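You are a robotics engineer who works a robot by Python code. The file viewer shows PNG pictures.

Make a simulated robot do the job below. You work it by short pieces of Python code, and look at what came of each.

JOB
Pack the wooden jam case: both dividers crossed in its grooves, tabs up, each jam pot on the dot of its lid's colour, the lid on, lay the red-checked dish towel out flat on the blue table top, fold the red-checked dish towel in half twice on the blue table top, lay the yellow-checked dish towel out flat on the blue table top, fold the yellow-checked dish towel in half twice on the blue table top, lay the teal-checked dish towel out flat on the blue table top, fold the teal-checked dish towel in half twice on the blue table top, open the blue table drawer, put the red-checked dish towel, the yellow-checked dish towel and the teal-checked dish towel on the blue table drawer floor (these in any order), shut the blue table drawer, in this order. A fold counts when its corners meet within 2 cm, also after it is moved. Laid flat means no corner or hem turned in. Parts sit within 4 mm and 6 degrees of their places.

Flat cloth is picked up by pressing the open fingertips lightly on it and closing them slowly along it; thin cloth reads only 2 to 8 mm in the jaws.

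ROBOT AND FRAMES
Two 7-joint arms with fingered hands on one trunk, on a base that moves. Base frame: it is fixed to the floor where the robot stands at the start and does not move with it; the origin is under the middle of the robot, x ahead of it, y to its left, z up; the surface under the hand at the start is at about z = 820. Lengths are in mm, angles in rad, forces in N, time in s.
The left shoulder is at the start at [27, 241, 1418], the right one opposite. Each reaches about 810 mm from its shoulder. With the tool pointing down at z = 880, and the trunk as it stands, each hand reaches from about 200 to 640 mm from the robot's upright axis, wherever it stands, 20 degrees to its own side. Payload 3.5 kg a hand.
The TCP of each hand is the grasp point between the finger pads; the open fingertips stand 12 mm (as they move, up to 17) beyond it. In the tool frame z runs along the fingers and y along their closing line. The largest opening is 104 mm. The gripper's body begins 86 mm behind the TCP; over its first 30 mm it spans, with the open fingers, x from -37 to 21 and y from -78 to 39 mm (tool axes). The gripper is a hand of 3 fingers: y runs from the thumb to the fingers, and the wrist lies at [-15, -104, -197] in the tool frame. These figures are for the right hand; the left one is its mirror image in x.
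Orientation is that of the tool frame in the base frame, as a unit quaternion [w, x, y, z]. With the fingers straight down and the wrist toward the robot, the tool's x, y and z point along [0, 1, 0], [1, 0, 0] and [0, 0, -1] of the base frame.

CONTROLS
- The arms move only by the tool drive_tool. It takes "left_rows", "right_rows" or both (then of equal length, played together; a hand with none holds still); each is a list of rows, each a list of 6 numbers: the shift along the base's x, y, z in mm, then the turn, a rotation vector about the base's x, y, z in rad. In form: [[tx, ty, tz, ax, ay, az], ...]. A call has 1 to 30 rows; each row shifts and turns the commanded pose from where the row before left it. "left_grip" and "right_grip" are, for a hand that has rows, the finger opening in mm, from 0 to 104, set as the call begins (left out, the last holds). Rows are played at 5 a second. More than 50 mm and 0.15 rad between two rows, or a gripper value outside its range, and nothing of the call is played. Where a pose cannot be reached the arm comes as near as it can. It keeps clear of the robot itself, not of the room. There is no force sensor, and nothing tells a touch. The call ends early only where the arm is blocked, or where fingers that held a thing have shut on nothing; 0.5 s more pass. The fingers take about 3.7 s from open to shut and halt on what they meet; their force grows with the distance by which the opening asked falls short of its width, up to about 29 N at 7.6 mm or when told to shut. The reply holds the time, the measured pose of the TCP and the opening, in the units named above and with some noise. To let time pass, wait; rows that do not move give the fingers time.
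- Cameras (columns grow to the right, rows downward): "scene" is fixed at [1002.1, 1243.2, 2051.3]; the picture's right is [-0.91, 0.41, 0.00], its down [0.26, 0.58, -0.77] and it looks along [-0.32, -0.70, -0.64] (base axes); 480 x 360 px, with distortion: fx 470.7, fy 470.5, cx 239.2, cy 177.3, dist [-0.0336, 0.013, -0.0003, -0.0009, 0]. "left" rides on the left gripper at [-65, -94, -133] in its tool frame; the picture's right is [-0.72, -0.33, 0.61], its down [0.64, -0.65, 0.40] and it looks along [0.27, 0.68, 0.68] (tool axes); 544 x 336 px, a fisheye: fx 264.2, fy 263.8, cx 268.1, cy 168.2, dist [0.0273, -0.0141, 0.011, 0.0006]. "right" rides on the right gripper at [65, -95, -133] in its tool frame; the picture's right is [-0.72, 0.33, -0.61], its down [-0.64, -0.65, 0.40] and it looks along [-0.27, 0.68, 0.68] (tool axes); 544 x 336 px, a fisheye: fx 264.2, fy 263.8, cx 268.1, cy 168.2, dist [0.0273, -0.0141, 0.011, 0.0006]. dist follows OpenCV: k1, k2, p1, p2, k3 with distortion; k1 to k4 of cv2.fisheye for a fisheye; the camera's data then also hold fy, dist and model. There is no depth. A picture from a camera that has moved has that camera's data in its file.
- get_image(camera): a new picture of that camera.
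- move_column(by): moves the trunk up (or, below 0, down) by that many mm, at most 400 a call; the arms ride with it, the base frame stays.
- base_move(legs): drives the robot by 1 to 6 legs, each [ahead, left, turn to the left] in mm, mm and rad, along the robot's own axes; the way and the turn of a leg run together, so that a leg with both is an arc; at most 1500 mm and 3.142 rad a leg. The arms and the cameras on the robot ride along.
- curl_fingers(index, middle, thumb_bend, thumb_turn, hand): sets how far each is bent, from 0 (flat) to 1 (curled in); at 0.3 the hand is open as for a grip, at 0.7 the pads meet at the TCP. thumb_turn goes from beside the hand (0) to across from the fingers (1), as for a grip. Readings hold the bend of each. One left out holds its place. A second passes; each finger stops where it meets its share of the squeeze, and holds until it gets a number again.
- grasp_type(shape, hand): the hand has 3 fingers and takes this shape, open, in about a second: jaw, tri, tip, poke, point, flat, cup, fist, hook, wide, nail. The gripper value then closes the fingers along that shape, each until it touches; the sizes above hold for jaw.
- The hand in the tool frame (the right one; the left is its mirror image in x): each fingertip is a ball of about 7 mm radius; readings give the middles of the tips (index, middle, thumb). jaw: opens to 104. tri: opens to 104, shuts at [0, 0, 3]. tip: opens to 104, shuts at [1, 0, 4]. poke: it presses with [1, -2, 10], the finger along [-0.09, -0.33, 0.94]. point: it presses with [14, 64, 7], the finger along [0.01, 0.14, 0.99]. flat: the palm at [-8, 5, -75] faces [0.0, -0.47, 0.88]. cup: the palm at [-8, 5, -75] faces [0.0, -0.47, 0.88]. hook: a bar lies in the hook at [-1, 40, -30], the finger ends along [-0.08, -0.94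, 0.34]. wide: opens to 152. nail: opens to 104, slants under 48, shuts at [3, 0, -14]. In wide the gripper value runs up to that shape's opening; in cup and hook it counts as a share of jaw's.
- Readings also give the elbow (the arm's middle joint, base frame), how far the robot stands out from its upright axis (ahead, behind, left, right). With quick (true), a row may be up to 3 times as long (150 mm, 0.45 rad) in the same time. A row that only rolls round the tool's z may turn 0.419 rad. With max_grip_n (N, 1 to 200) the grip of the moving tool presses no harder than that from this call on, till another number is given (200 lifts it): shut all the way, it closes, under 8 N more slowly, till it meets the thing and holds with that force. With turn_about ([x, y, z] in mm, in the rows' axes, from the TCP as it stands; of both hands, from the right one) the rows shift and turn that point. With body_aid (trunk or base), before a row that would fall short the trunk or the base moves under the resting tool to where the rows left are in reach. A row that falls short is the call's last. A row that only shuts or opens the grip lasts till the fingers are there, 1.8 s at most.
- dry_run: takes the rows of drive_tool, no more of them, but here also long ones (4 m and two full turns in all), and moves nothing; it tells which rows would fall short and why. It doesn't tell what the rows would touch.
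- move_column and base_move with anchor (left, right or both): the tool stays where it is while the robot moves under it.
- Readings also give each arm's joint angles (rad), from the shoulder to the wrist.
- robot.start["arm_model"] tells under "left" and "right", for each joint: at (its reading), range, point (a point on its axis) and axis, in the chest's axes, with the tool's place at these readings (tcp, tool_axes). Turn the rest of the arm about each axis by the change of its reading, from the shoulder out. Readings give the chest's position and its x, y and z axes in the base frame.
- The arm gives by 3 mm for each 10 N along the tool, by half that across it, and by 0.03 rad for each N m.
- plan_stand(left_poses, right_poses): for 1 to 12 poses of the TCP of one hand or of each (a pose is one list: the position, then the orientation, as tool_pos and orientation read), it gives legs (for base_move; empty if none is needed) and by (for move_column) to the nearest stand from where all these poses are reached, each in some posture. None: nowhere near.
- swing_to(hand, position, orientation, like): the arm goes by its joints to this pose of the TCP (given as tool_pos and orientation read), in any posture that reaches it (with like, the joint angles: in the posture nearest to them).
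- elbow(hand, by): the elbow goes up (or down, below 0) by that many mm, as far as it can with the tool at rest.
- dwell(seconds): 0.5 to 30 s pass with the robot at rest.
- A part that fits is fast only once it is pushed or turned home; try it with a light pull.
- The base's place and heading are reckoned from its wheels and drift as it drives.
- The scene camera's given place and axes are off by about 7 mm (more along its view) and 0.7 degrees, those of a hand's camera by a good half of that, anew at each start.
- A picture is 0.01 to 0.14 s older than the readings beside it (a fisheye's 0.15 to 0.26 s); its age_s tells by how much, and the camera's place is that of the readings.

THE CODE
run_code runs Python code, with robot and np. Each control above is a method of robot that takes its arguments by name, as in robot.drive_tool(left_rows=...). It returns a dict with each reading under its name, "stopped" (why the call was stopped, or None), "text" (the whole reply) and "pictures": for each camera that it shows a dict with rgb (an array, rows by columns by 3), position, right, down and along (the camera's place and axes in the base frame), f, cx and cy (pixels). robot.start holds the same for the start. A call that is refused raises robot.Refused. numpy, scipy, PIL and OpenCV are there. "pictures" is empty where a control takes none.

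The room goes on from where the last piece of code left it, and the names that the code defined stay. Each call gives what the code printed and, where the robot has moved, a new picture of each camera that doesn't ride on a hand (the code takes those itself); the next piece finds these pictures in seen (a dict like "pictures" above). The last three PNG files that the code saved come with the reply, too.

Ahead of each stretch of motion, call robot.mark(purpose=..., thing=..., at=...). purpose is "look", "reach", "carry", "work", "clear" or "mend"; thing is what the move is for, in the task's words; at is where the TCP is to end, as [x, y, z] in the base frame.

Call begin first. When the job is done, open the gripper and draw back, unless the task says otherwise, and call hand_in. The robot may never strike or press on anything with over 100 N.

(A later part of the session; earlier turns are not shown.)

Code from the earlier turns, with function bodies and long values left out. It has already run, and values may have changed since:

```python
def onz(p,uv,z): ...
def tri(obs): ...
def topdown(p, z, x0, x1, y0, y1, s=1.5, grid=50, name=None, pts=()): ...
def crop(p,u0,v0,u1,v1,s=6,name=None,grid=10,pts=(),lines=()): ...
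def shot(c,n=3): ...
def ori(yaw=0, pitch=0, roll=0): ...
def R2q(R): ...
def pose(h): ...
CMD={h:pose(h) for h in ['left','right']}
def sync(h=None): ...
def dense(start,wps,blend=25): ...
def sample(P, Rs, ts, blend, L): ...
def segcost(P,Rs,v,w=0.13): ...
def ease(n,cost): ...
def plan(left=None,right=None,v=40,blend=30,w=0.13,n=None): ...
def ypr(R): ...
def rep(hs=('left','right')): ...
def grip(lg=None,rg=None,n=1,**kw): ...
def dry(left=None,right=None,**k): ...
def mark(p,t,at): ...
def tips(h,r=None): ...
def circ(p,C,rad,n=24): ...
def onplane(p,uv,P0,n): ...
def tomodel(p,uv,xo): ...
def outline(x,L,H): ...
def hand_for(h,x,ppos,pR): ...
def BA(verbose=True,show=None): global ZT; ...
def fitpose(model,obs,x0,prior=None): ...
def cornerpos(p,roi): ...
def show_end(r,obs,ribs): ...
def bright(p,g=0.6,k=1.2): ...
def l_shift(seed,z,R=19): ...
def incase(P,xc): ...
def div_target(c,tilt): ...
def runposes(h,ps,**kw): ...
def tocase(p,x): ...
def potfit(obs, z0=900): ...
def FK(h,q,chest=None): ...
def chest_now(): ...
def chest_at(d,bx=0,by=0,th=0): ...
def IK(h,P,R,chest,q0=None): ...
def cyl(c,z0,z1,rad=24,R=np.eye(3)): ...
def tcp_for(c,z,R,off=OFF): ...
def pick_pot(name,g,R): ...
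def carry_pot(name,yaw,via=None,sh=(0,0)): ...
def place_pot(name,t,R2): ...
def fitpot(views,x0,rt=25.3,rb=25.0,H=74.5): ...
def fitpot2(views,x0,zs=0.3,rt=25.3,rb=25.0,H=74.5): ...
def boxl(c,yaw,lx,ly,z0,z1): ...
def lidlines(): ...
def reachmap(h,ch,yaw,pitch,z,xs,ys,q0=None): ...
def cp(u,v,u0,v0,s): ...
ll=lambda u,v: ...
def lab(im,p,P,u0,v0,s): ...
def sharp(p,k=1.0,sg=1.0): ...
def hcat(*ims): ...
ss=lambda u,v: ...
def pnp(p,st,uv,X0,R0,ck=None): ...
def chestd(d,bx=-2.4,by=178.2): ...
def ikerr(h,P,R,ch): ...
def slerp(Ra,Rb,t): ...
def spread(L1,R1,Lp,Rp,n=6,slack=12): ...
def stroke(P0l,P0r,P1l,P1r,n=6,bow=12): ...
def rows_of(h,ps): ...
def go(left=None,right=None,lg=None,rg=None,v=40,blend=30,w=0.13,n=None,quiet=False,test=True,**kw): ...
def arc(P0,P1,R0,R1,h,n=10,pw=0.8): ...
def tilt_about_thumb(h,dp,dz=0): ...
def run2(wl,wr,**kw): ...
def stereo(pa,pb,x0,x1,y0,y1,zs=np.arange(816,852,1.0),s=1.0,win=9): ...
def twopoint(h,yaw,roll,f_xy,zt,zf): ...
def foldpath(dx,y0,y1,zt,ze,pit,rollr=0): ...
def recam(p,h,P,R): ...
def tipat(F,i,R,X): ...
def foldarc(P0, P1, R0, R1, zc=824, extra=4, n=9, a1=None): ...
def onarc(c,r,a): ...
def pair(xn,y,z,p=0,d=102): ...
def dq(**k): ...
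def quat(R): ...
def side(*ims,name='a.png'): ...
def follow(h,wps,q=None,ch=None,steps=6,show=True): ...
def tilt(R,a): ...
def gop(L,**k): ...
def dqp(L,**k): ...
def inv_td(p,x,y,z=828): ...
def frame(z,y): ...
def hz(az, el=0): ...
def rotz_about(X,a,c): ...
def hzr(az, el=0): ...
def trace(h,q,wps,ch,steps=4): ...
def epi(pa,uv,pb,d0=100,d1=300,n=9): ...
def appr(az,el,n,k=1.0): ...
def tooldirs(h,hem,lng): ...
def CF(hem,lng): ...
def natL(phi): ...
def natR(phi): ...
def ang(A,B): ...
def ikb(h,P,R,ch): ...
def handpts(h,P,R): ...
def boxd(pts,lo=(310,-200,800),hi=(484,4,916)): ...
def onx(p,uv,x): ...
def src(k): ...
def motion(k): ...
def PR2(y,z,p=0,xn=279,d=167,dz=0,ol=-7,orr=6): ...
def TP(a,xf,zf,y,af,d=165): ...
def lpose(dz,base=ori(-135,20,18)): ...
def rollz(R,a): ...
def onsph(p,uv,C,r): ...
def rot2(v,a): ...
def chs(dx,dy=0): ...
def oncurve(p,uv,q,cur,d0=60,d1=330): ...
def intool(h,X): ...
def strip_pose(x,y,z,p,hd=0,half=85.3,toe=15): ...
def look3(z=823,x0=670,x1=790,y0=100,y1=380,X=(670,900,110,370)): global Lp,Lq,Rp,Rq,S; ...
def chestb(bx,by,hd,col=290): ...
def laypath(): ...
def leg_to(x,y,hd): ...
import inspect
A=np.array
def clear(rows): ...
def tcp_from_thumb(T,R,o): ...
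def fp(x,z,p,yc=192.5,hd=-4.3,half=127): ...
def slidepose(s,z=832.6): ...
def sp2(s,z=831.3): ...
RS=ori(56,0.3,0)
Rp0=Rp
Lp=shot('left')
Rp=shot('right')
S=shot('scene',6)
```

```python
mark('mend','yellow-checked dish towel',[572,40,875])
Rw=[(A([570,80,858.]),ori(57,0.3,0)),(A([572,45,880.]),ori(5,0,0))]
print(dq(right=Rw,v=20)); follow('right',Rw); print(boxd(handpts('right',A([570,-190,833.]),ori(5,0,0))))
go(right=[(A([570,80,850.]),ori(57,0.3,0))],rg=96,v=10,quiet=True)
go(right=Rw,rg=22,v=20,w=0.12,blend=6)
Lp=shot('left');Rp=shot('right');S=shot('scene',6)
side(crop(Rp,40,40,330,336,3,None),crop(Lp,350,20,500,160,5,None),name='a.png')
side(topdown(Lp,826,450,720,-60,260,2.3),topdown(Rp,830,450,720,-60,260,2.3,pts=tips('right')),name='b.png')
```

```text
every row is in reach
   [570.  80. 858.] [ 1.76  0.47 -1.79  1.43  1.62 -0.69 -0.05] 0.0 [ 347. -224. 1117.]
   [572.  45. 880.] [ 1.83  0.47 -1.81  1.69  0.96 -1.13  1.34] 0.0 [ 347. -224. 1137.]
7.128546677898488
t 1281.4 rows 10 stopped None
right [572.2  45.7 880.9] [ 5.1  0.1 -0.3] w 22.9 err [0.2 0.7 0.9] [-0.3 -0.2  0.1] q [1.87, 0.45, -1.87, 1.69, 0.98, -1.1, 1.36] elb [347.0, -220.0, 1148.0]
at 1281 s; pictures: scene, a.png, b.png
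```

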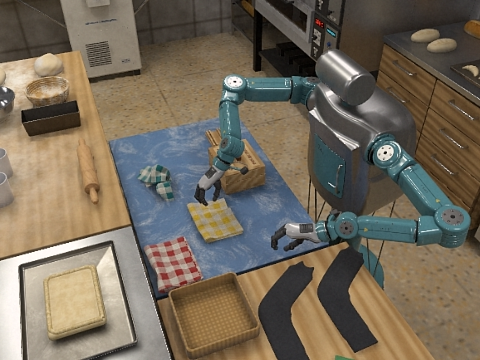

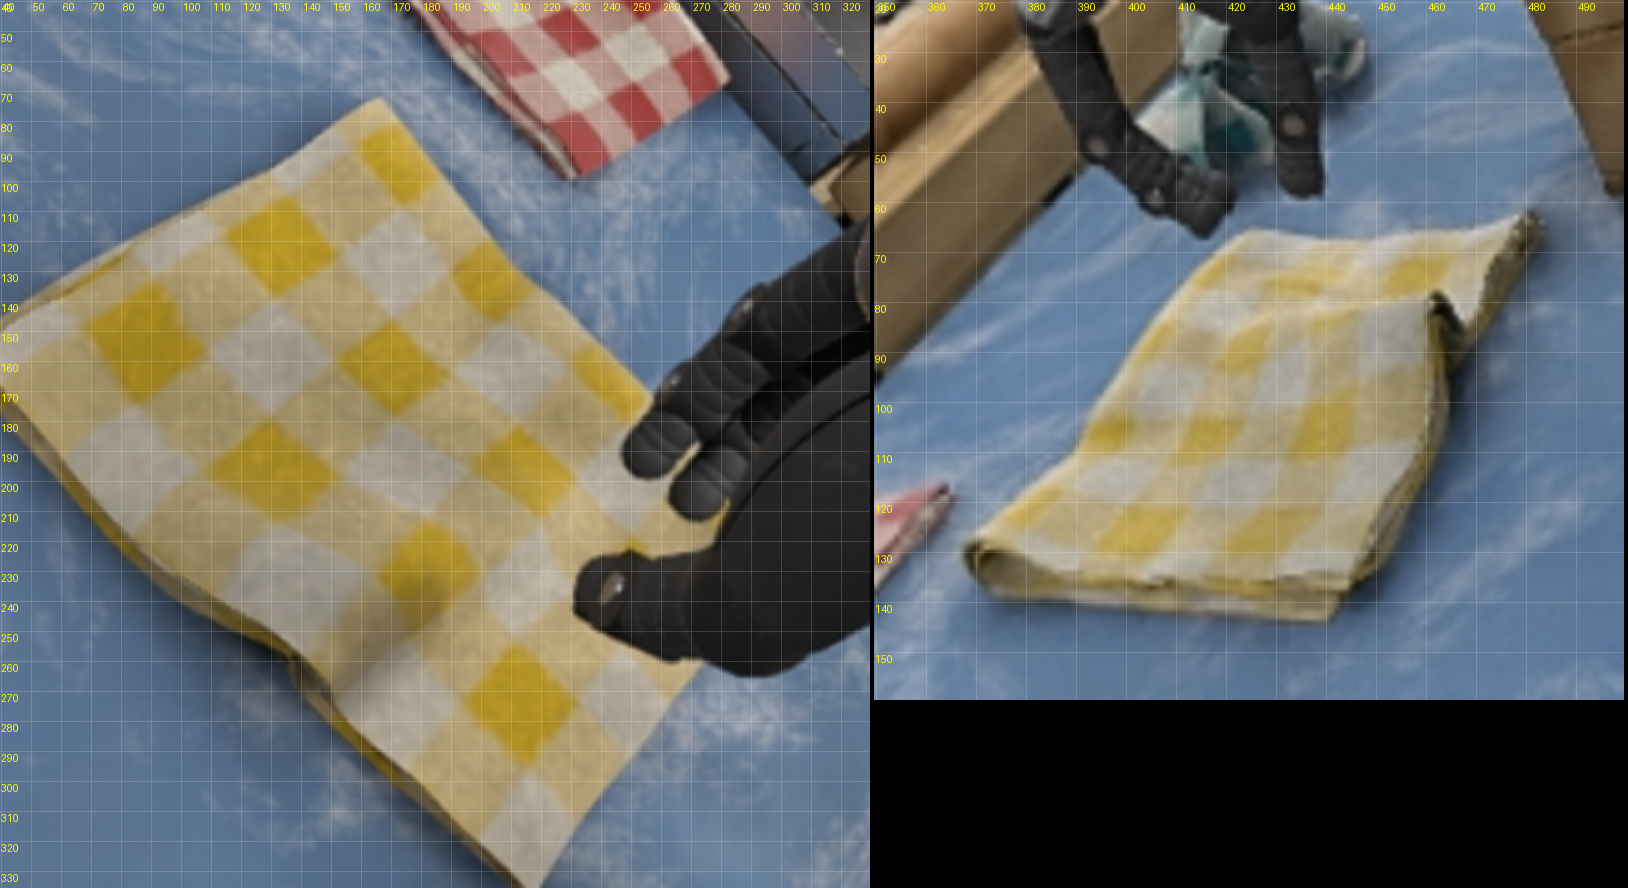

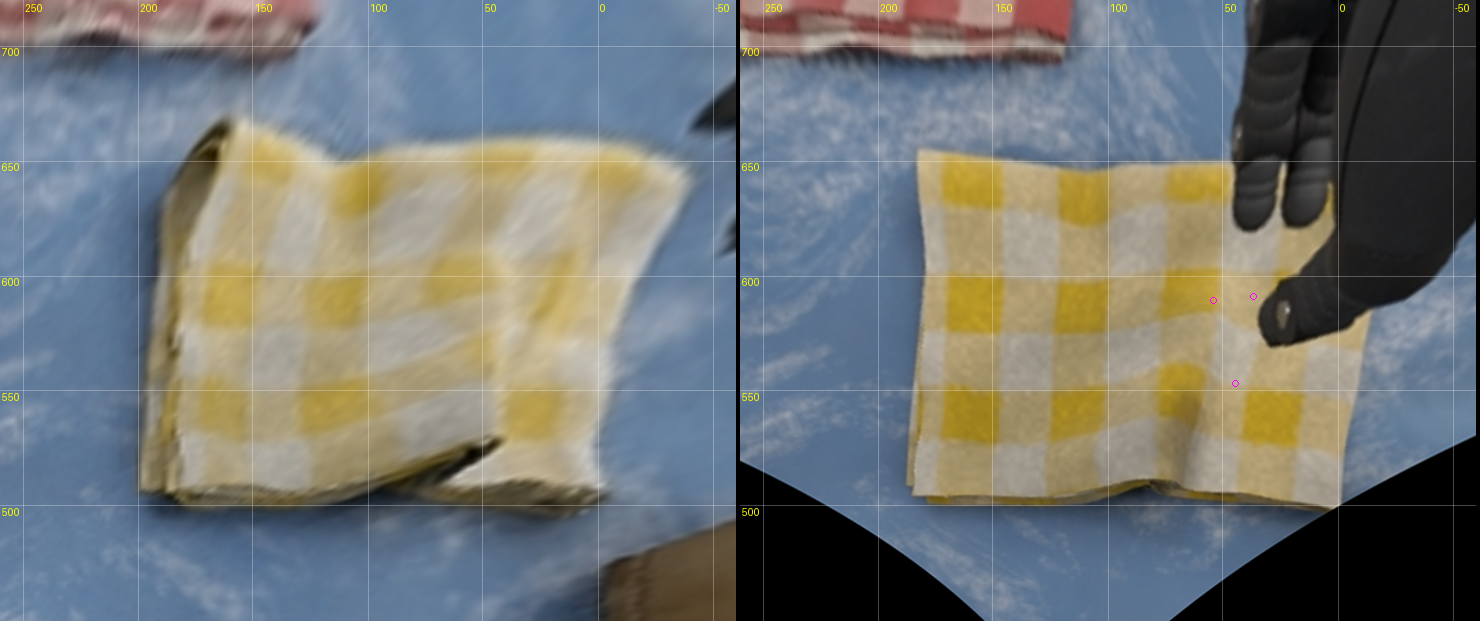

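```python
RS=ori(15,0.5,0)
Rw=[(A([575,24,833.]),RS),(A([567,-206,833.]),RS)]
print(dq(right=Rw,v=20)); follow('right',Rw); print([round(boxd(handpts('right',*w),hi=(480,4,916))) for w in Rw])
mark('carry','yellow-checked dish towel',[567,-206,833])
go(right=[(A([575,24,846.]),RS)],v=14,quiet=True)
go(right=[Rw[0],(A([573,-60,833.]),RS)],v=8,blend=1)
Lp=shot('left');Rp=shot('right');S=shot('scene',6)
side(crop(Rp,0,40,330,336,2,None),crop(Lp,370,0,520,130,6,None),name='a.png')
side(topdown(Lp,826,450,720,-140,180,2.3),topdown(Rp,830,450,720,-140,180,2.3,pts=tips('right')),name='b.png')
```

```text
every row is in reach
   [575.  24. 833.] [ 1.79  0.53 -1.93  1.66  0.91 -0.88  1.2 ] 0.0 [ 338. -243. 1123.]
   [ 567. -206.  833.] [ 1.88  1.06 -2.05  1.65  1.26 -0.58  0.54] 0.0 [ 235. -363. 1132.]
[24, 9]
t 1285.8 rows 14 stopped None
right [572.4 -59.7 834.2] [15.1  0.3  0.1] w 23.1 err [-0.6  0.3  1.2] [0.1 0.2 0.1] q [1.83, 0.76, -1.97, 1.73, 0.96, -0.78, 1.04] elb [303.0, -301.0, 1129.0]
at 1286 s; pictures: scene, a.png, b.png
```

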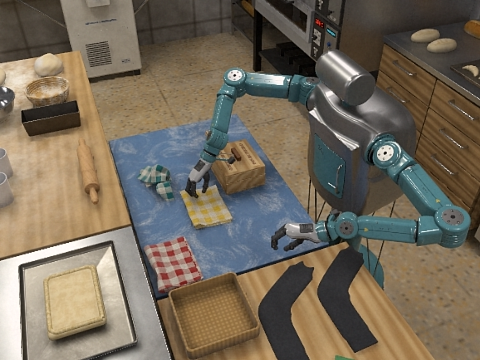

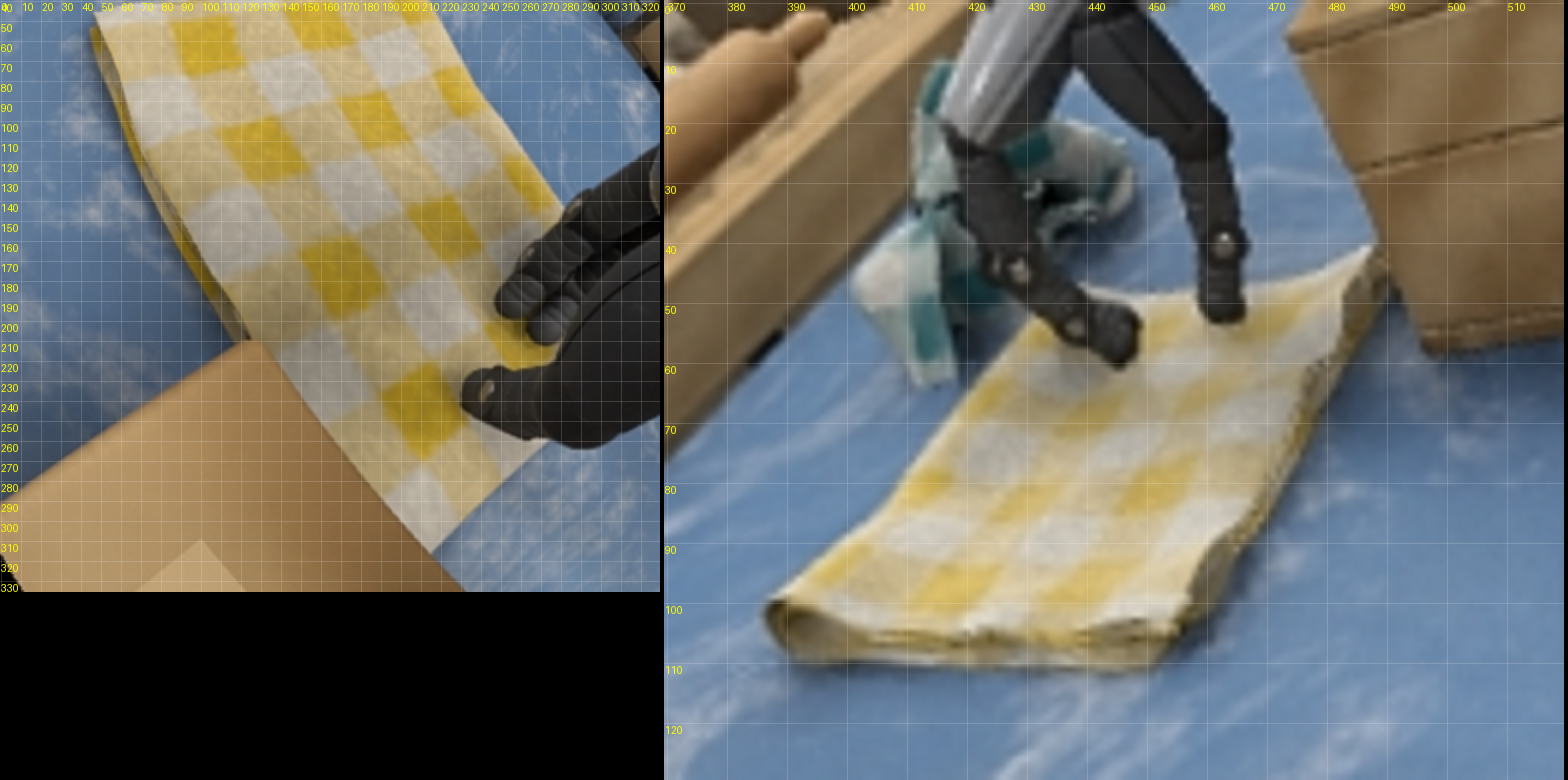

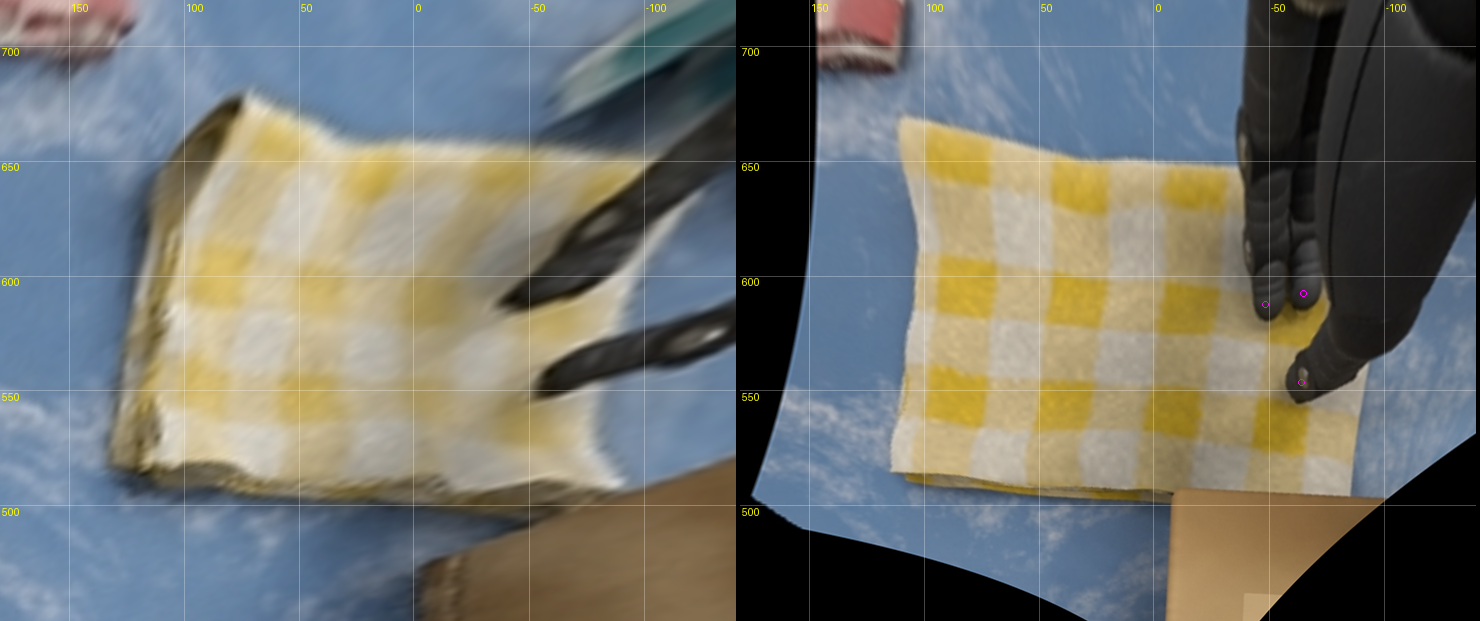

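```python
RS2=ori(18,0.5,0)
go(right=[(A([563,-206,833.]),RS2)],v=11)
Rp1=shot('right')
mark('clear','yellow-checked dish towel',[600,-170,930])
Rw=[(A([564,-206,858.]),RS2),(A([610,-190,935.]),ori(10,5,0))]
print(dq(right=Rw,v=20))
go(right=Rw,v=18,blend=8)
Lp=shot('left',5);Rp=shot('right',5);S=shot('scene',8)
side(crop(Rp1,140,0,460,220,3,None),name='c.png')
crop(Rp,0,0,544,336,3,'a.png')
topdown(S,822,440,880,-340,160,2.5,name='b.png')
```

```text
t 1289.3 rows 15 stopped None
right [ 562.9 -204.5  834.1] [17.7  0.7  0.1] w 17.6 err [-0.1  1.5  1.1] [ 0.1 -0.1 -0.3] q [1.9, 1.07, -2.08, 1.66, 1.32, -0.56, 0.45] elb [233.0, -365.0, 1135.0]
every row is in reach
t 1291.4 rows 8 stopped None
right [ 610.9 -189.   935.7] [ 9.9  4.8 -0. ] w 22.7 err [0.9 1.  0.7] [-0.   0.2 -0.1] q [2.06, 0.99, -1.99, 1.61, 1.33, -0.74, 0.61] elb [249.0, -350.0, 1168.0]
at 1291 s; pictures: scene, c.png, a.png, b.png
```

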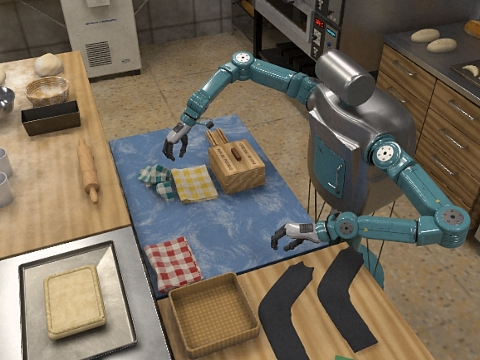

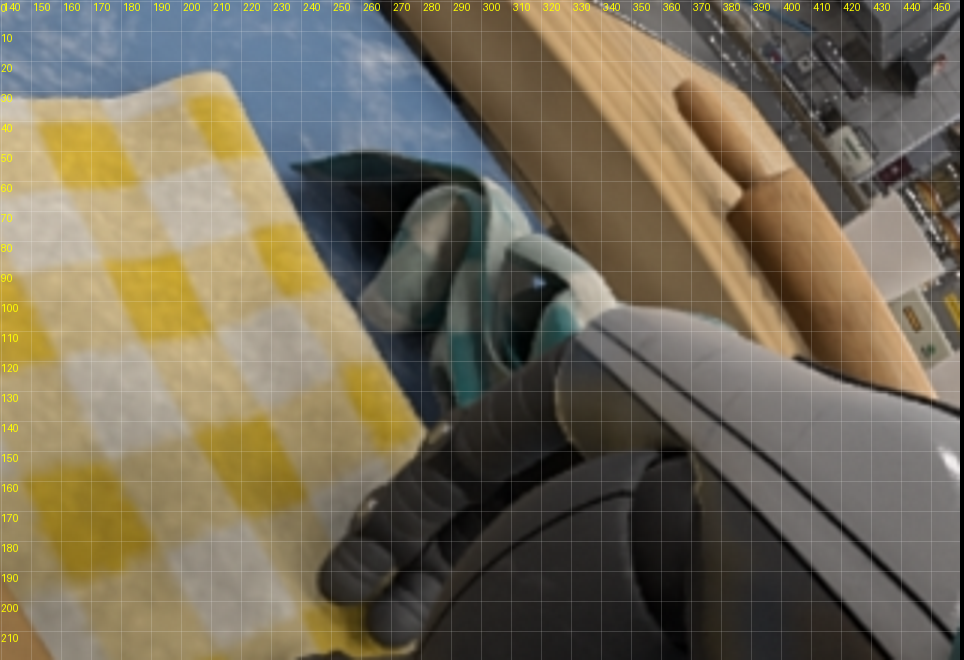

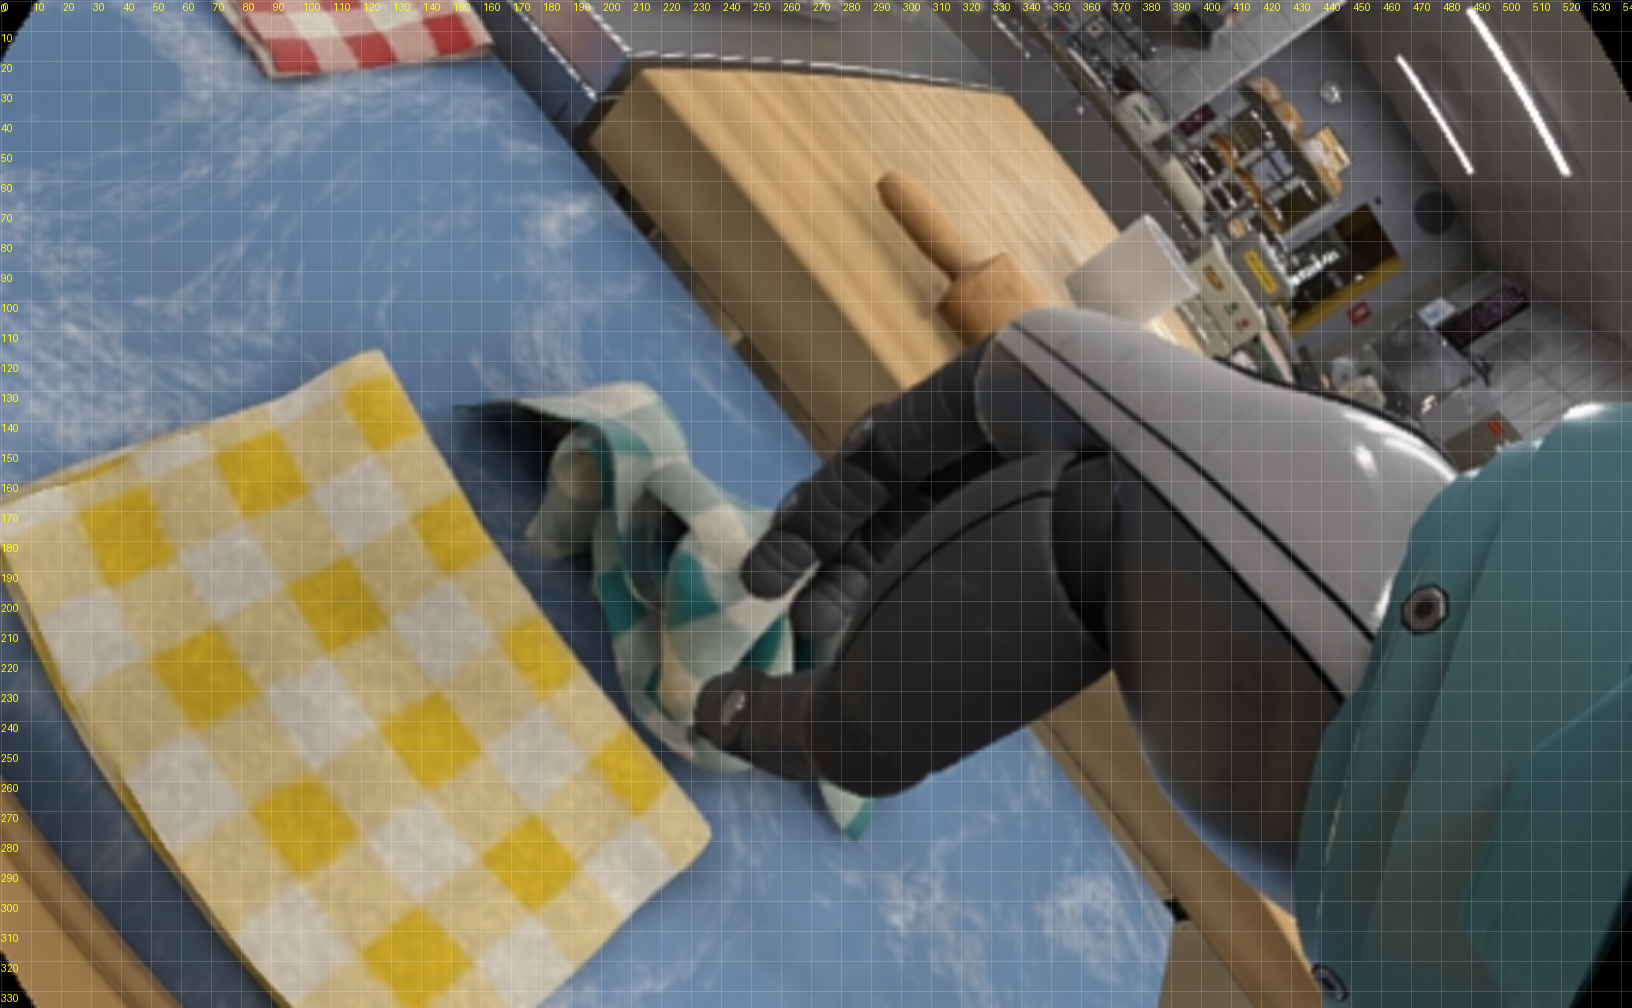

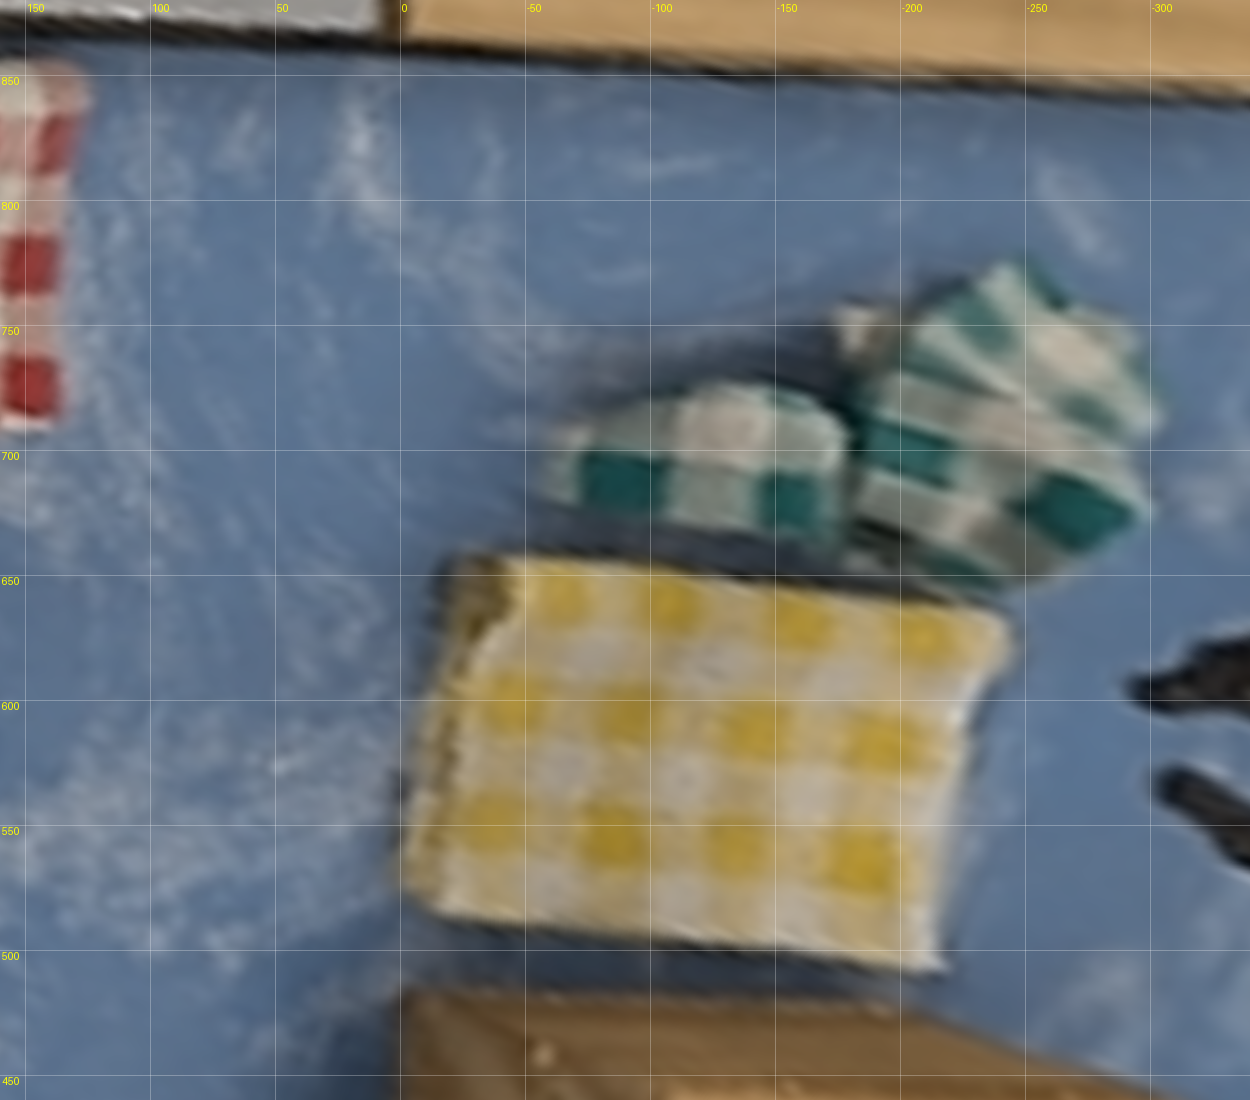

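```python
RpA=Rp1; RpB=Rp; LpA=Lp; SA=S
side(crop(bright(RpA,0.6,1.2),225,35,335,145,7,None),crop(bright(RpB,0.6,1.2),140,110,250,220,7,None),name='a.png')
side(crop(bright(LpA,0.7,1.1),390,5,460,75,11,None),crop(SA,135,160,185,210,15,None),name='b.png')
for nm,obs in (('tip',[(RpA,(236,55.5)),(RpB,(151,135)),(LpA,(418,63))]),):
    X,e=tri(obs); print(nm,X.round(1),np.round(e,1).ravel())
print(onz(SA,(173.5,199.5),820),onz(SA,(166,200.5),820))
```

```text
tip [676.4 -73.1 820.9] [ 0.2 -0.4  0.1  0.2  0.1  0.1]
[680.62 -60.87 820.  ] [708.79 -67.47 820.  ]
at 1291 s; pictures: a.png, b.png
```

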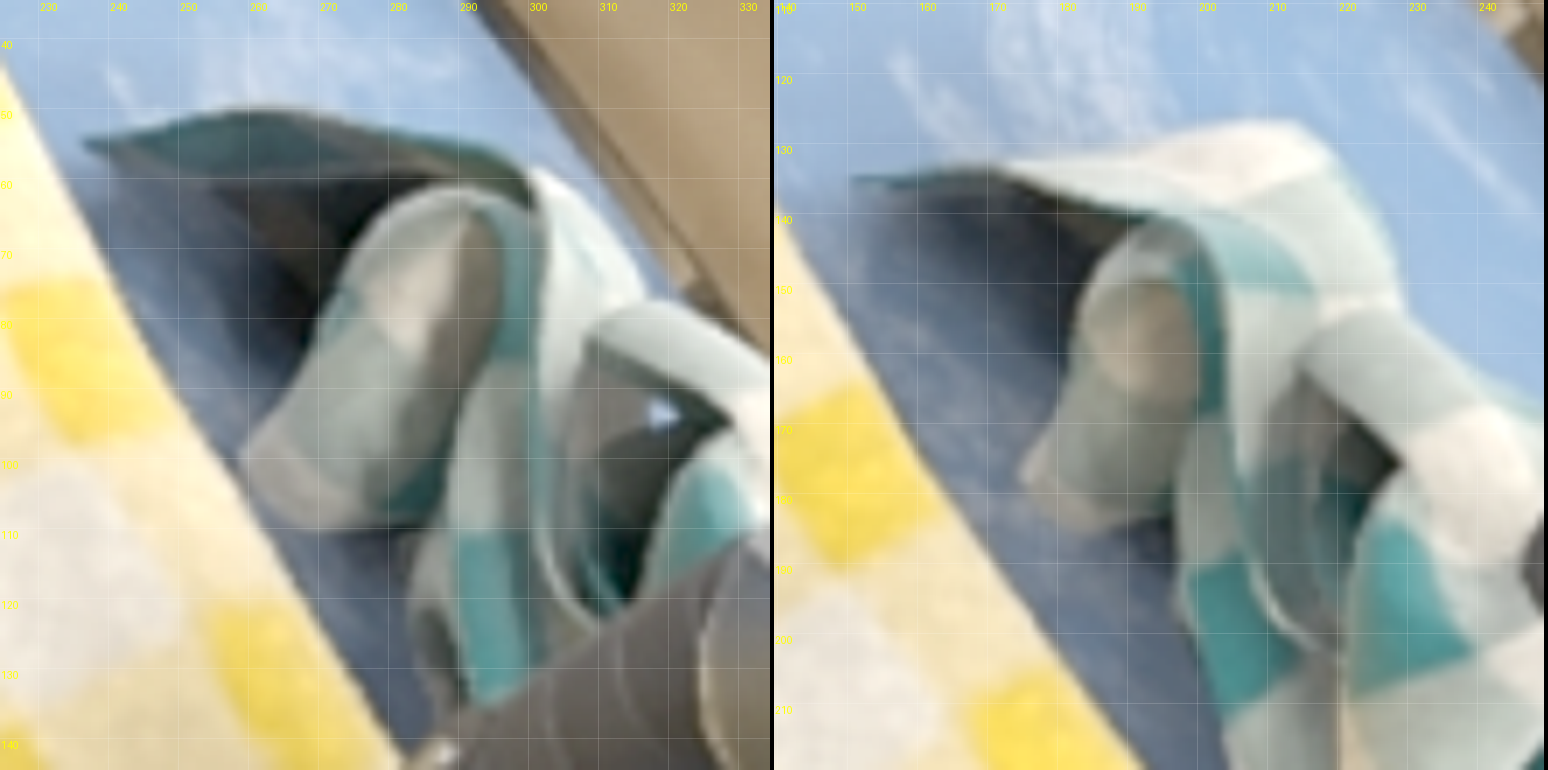

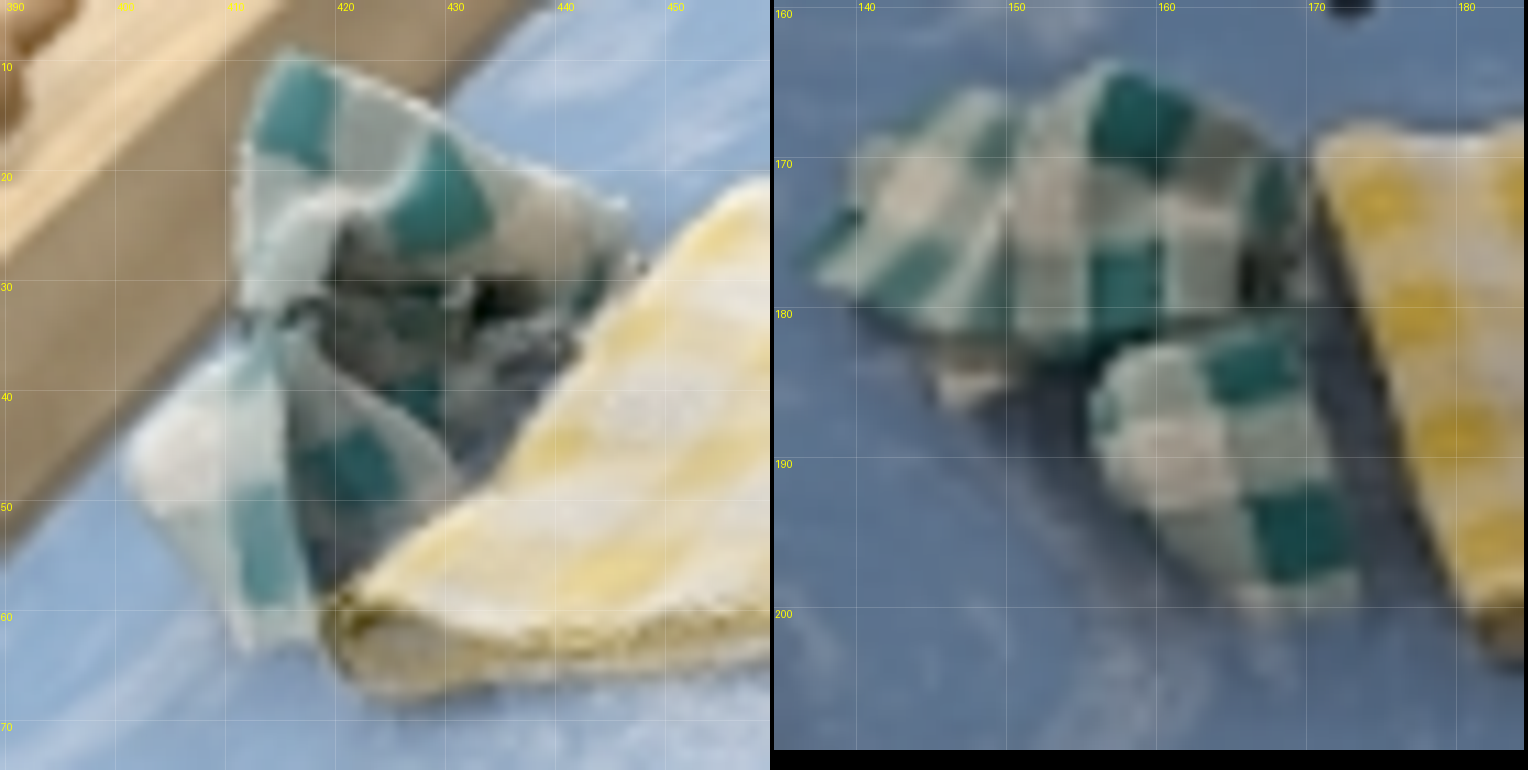

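```python
SOFF=A([4.,12.,0])
def triS(obs):
    o=[]
    for p,uv in obs:
        if p is SA or p.get('scene_'):
            q=dict(p); q['position']=A(p['position'])-SOFF; o.append((q,uv))
        else: o.append((p,uv))
    return tri(o)
for nm,obs in (('b2',[(RpA,(268,50.5)),(RpB,(172,133.5)),(LpA,(416,48)),(SA,(171.5,192))]),
               ('b3',[(RpA,(288,54.5)),(RpB,(194,140)),(SA,(170,186))]),
               ('b4',[(RpA,(301,65)),(RpB,(203.5,151)),(SA,(169,180.5))]),
               ('in2',[(LpA,(410,48.5)),(SA,(164.5,193.3))]),
               ('hem end',[(LpA,(411.5,64.5)),(SA,(165.5,200.7))]),
               ('shoulder',[(LpA,(401,47)),(SA,(157,191)),(RpB,(212,127))]),
               ('inner',[(RpA,(259,100)),(RpB,(174.5,177.5))]),('inner top',[(RpA,(290,61)),(RpB,(196,141))])):
    X,e=triS(obs); print(nm,X.round(1),np.round(e,1).ravel())
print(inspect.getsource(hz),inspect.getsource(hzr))
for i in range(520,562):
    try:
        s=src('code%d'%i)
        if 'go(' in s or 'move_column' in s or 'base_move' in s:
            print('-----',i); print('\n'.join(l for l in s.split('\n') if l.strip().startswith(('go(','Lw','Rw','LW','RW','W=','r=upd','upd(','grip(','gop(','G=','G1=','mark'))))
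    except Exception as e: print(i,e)
```

```text
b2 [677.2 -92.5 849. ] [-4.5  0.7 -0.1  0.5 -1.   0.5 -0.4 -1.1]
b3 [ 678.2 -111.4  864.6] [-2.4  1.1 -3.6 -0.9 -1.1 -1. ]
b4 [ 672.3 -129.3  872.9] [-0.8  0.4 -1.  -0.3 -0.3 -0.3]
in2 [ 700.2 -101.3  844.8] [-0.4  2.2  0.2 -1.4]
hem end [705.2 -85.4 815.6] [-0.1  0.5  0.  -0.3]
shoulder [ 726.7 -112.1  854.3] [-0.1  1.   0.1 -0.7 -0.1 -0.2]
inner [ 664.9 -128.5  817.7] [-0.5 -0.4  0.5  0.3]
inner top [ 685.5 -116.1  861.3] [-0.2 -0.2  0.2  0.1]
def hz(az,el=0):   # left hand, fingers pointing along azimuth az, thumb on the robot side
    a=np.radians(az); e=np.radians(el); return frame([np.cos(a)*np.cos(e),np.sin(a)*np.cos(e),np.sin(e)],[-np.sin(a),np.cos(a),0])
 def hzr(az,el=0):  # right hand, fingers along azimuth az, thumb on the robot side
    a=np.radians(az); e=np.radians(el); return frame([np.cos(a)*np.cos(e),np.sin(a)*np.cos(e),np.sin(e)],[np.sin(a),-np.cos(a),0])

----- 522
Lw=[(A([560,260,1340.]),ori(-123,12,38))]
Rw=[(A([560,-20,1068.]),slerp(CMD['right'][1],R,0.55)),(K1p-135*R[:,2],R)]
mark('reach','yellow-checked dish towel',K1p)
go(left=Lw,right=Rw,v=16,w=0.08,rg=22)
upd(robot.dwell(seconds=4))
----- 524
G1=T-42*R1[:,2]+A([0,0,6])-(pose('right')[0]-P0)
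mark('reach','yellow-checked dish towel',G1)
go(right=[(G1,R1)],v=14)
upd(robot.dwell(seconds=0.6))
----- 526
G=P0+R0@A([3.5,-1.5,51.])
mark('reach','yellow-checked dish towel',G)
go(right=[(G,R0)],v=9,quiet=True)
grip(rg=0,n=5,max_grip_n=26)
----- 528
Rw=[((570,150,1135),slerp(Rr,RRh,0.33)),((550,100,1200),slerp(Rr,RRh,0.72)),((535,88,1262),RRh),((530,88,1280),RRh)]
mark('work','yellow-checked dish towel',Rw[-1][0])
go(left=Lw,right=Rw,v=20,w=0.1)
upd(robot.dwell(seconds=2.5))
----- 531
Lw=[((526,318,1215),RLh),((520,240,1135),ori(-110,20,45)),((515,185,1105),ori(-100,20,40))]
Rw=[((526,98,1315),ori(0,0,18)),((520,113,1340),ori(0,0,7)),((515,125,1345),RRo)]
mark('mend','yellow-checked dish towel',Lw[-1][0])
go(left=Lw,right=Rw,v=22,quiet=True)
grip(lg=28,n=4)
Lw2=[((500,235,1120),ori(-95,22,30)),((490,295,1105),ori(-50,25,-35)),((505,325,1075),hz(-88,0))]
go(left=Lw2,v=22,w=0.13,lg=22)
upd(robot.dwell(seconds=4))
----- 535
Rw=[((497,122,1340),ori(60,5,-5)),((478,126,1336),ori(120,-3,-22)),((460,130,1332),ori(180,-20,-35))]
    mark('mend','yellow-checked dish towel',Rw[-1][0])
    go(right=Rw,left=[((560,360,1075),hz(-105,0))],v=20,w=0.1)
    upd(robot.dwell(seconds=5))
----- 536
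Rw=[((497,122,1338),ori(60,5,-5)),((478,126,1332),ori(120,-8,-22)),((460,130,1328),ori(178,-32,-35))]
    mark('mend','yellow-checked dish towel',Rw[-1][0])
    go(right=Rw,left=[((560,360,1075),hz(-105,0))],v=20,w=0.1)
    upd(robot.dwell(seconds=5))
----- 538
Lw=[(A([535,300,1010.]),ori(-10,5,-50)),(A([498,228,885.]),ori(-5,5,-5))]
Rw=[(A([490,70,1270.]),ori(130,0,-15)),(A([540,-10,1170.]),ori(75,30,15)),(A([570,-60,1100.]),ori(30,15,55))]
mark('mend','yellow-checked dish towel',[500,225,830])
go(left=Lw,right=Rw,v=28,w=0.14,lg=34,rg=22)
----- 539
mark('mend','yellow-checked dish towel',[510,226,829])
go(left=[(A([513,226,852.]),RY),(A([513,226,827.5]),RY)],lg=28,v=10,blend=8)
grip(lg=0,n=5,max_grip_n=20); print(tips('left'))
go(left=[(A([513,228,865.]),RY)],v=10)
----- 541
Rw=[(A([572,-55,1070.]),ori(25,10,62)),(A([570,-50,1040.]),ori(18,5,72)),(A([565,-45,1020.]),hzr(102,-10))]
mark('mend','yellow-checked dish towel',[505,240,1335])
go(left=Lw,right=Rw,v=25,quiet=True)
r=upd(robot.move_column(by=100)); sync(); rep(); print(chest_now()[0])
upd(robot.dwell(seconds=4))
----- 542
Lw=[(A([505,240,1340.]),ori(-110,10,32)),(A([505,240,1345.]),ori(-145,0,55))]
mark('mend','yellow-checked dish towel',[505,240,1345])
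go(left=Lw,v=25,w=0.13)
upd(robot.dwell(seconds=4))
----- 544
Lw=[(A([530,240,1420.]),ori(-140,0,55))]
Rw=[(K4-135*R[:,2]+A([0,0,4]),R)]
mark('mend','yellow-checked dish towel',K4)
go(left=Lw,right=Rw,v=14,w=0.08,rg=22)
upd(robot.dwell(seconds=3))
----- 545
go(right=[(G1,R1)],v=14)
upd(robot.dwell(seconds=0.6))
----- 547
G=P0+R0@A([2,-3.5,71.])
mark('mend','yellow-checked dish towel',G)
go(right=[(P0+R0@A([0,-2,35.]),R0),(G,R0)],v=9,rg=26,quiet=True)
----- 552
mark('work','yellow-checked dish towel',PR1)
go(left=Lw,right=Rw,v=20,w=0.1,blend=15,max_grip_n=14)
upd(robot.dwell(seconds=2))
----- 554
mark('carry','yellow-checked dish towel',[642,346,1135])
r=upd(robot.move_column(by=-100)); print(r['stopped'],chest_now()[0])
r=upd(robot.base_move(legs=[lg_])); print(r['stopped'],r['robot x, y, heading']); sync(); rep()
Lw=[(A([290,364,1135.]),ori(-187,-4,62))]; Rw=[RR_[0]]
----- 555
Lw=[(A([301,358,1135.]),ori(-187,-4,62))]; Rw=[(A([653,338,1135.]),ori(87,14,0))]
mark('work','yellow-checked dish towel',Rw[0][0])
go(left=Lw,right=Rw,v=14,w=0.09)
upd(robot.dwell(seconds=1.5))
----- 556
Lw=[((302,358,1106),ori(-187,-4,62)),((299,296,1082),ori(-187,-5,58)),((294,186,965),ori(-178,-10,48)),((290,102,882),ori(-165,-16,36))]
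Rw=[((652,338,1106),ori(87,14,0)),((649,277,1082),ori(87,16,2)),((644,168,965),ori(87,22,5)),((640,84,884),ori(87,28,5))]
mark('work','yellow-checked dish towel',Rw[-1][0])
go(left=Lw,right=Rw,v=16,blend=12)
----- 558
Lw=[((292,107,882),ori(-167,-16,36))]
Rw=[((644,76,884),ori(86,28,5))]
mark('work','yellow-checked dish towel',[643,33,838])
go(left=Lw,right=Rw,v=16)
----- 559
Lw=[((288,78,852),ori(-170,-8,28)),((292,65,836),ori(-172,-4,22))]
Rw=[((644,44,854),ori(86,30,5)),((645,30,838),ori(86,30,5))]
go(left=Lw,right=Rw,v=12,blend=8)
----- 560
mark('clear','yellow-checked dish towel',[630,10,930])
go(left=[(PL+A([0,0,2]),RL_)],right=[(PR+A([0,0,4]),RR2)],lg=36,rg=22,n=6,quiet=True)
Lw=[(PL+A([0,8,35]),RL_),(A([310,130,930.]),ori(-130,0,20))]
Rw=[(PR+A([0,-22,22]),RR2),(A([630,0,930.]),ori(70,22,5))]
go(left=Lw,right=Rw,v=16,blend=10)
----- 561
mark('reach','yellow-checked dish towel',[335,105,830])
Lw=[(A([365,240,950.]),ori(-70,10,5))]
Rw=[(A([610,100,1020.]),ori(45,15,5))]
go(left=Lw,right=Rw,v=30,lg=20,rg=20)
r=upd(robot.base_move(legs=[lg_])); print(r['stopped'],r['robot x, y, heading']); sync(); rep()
at 1291 s; pictures: none, as the robot has not moved
```

```python
a_=np.radians(16); t_=np.radians(41)
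zt=A([np.cos(a_)*np.sin(t_),-np.sin(a_)*np.sin(t_),-np.cos(t_)]); yt=A([np.sin(a_),np.cos(a_),0])
RT=frame(zt,yt); print(RT.round(2))
Rw=[(A([655,-105,925.]),slerp(CMD['right'][1],RT,0.75)),(A([668,-84,890.]),RT),(A([668,-84,850.]),RT)]
G=A([693,-92,839.])
print(dq(right=Rw+[(G,RT)],v=25)); follow('right',Rw+[(G,RT)])
rows,end=plan(None,Rw+[(G,RT)],25,10,0.13,None); print(clear(rows)[0])
for P in (Rw[-1][0],G): print((P+RT@A([65,-95,-133])).round(),(P+RT@A([-15,-104,-197])).round())
```

```text
[[-0.73  0.28  0.63]
 [ 0.21  0.96 -0.18]
 [-0.66  0.   -0.75]]
every row is in reach
   [ 655. -105.  925.] [ 2.02  0.79 -2.07  1.56  1.29 -0.41 -0.14] 0.0 [ 291. -310. 1170.]
   [668. -84. 890.] [ 1.96  0.71 -2.14  1.47  1.43 -0.24 -0.56] 0.0 [ 308. -291. 1157.]
   [668. -84. 850.] [ 1.85  0.69 -2.11  1.43  1.28 -0.2  -0.47] 0.0 [ 313. -287. 1131.]
   [693. -92. 839.] [ 1.75  0.65 -2.    1.25  1.71 -0.22 -0.96] 0.0 [ 321. -275. 1109.]
[95, 95, 95, 88, 80, 72, 66, 61, 44, 25, 9, 9, 26, 34]
[ 511. -138.  908.] [ 526. -151. 1009.]
[ 536. -146.  897.] [ 551. -159.  998.]
at 1291 s; pictures: scene
```

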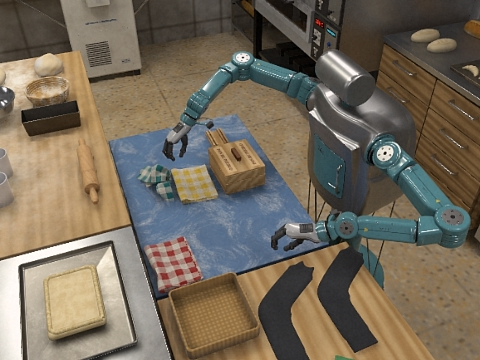

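```python
mark('reach','teal-checked dish towel',G)
go(right=Rw,rg=20,v=22,blend=10)
print(tips('right').round(1))
Rp=shot('right',4);Lp=shot('left',4);RpC=Rp
side(crop(bright(Rp,0.6,1.2),190,130,340,280,6,None,pts=[A([676.4,-73.1,820.9]),A([677.2,-92.5,849]),A([678,-111,865])]),crop(bright(Lp,0.7,1.1),390,5,460,75,10,None),name='a.png')
```

```text
t 1294.4 rows 14 stopped None
right [667.7 -82.4 850.5] [ 74.   -0.1 -41.2] w 19.1 err [-0.3  1.6  0.5] [-0.2 -0.1 -0. ] q [1.83, 0.7, -2.08, 1.43, 1.25, -0.22, -0.47] elb [312.0, -288.0, 1127.0]
[[671.1 -66.  842.7]
 [682.7 -68.5 855.5]
 [664.8 -99.7 848. ]]
at 1294 s; pictures: scene, a.png
```

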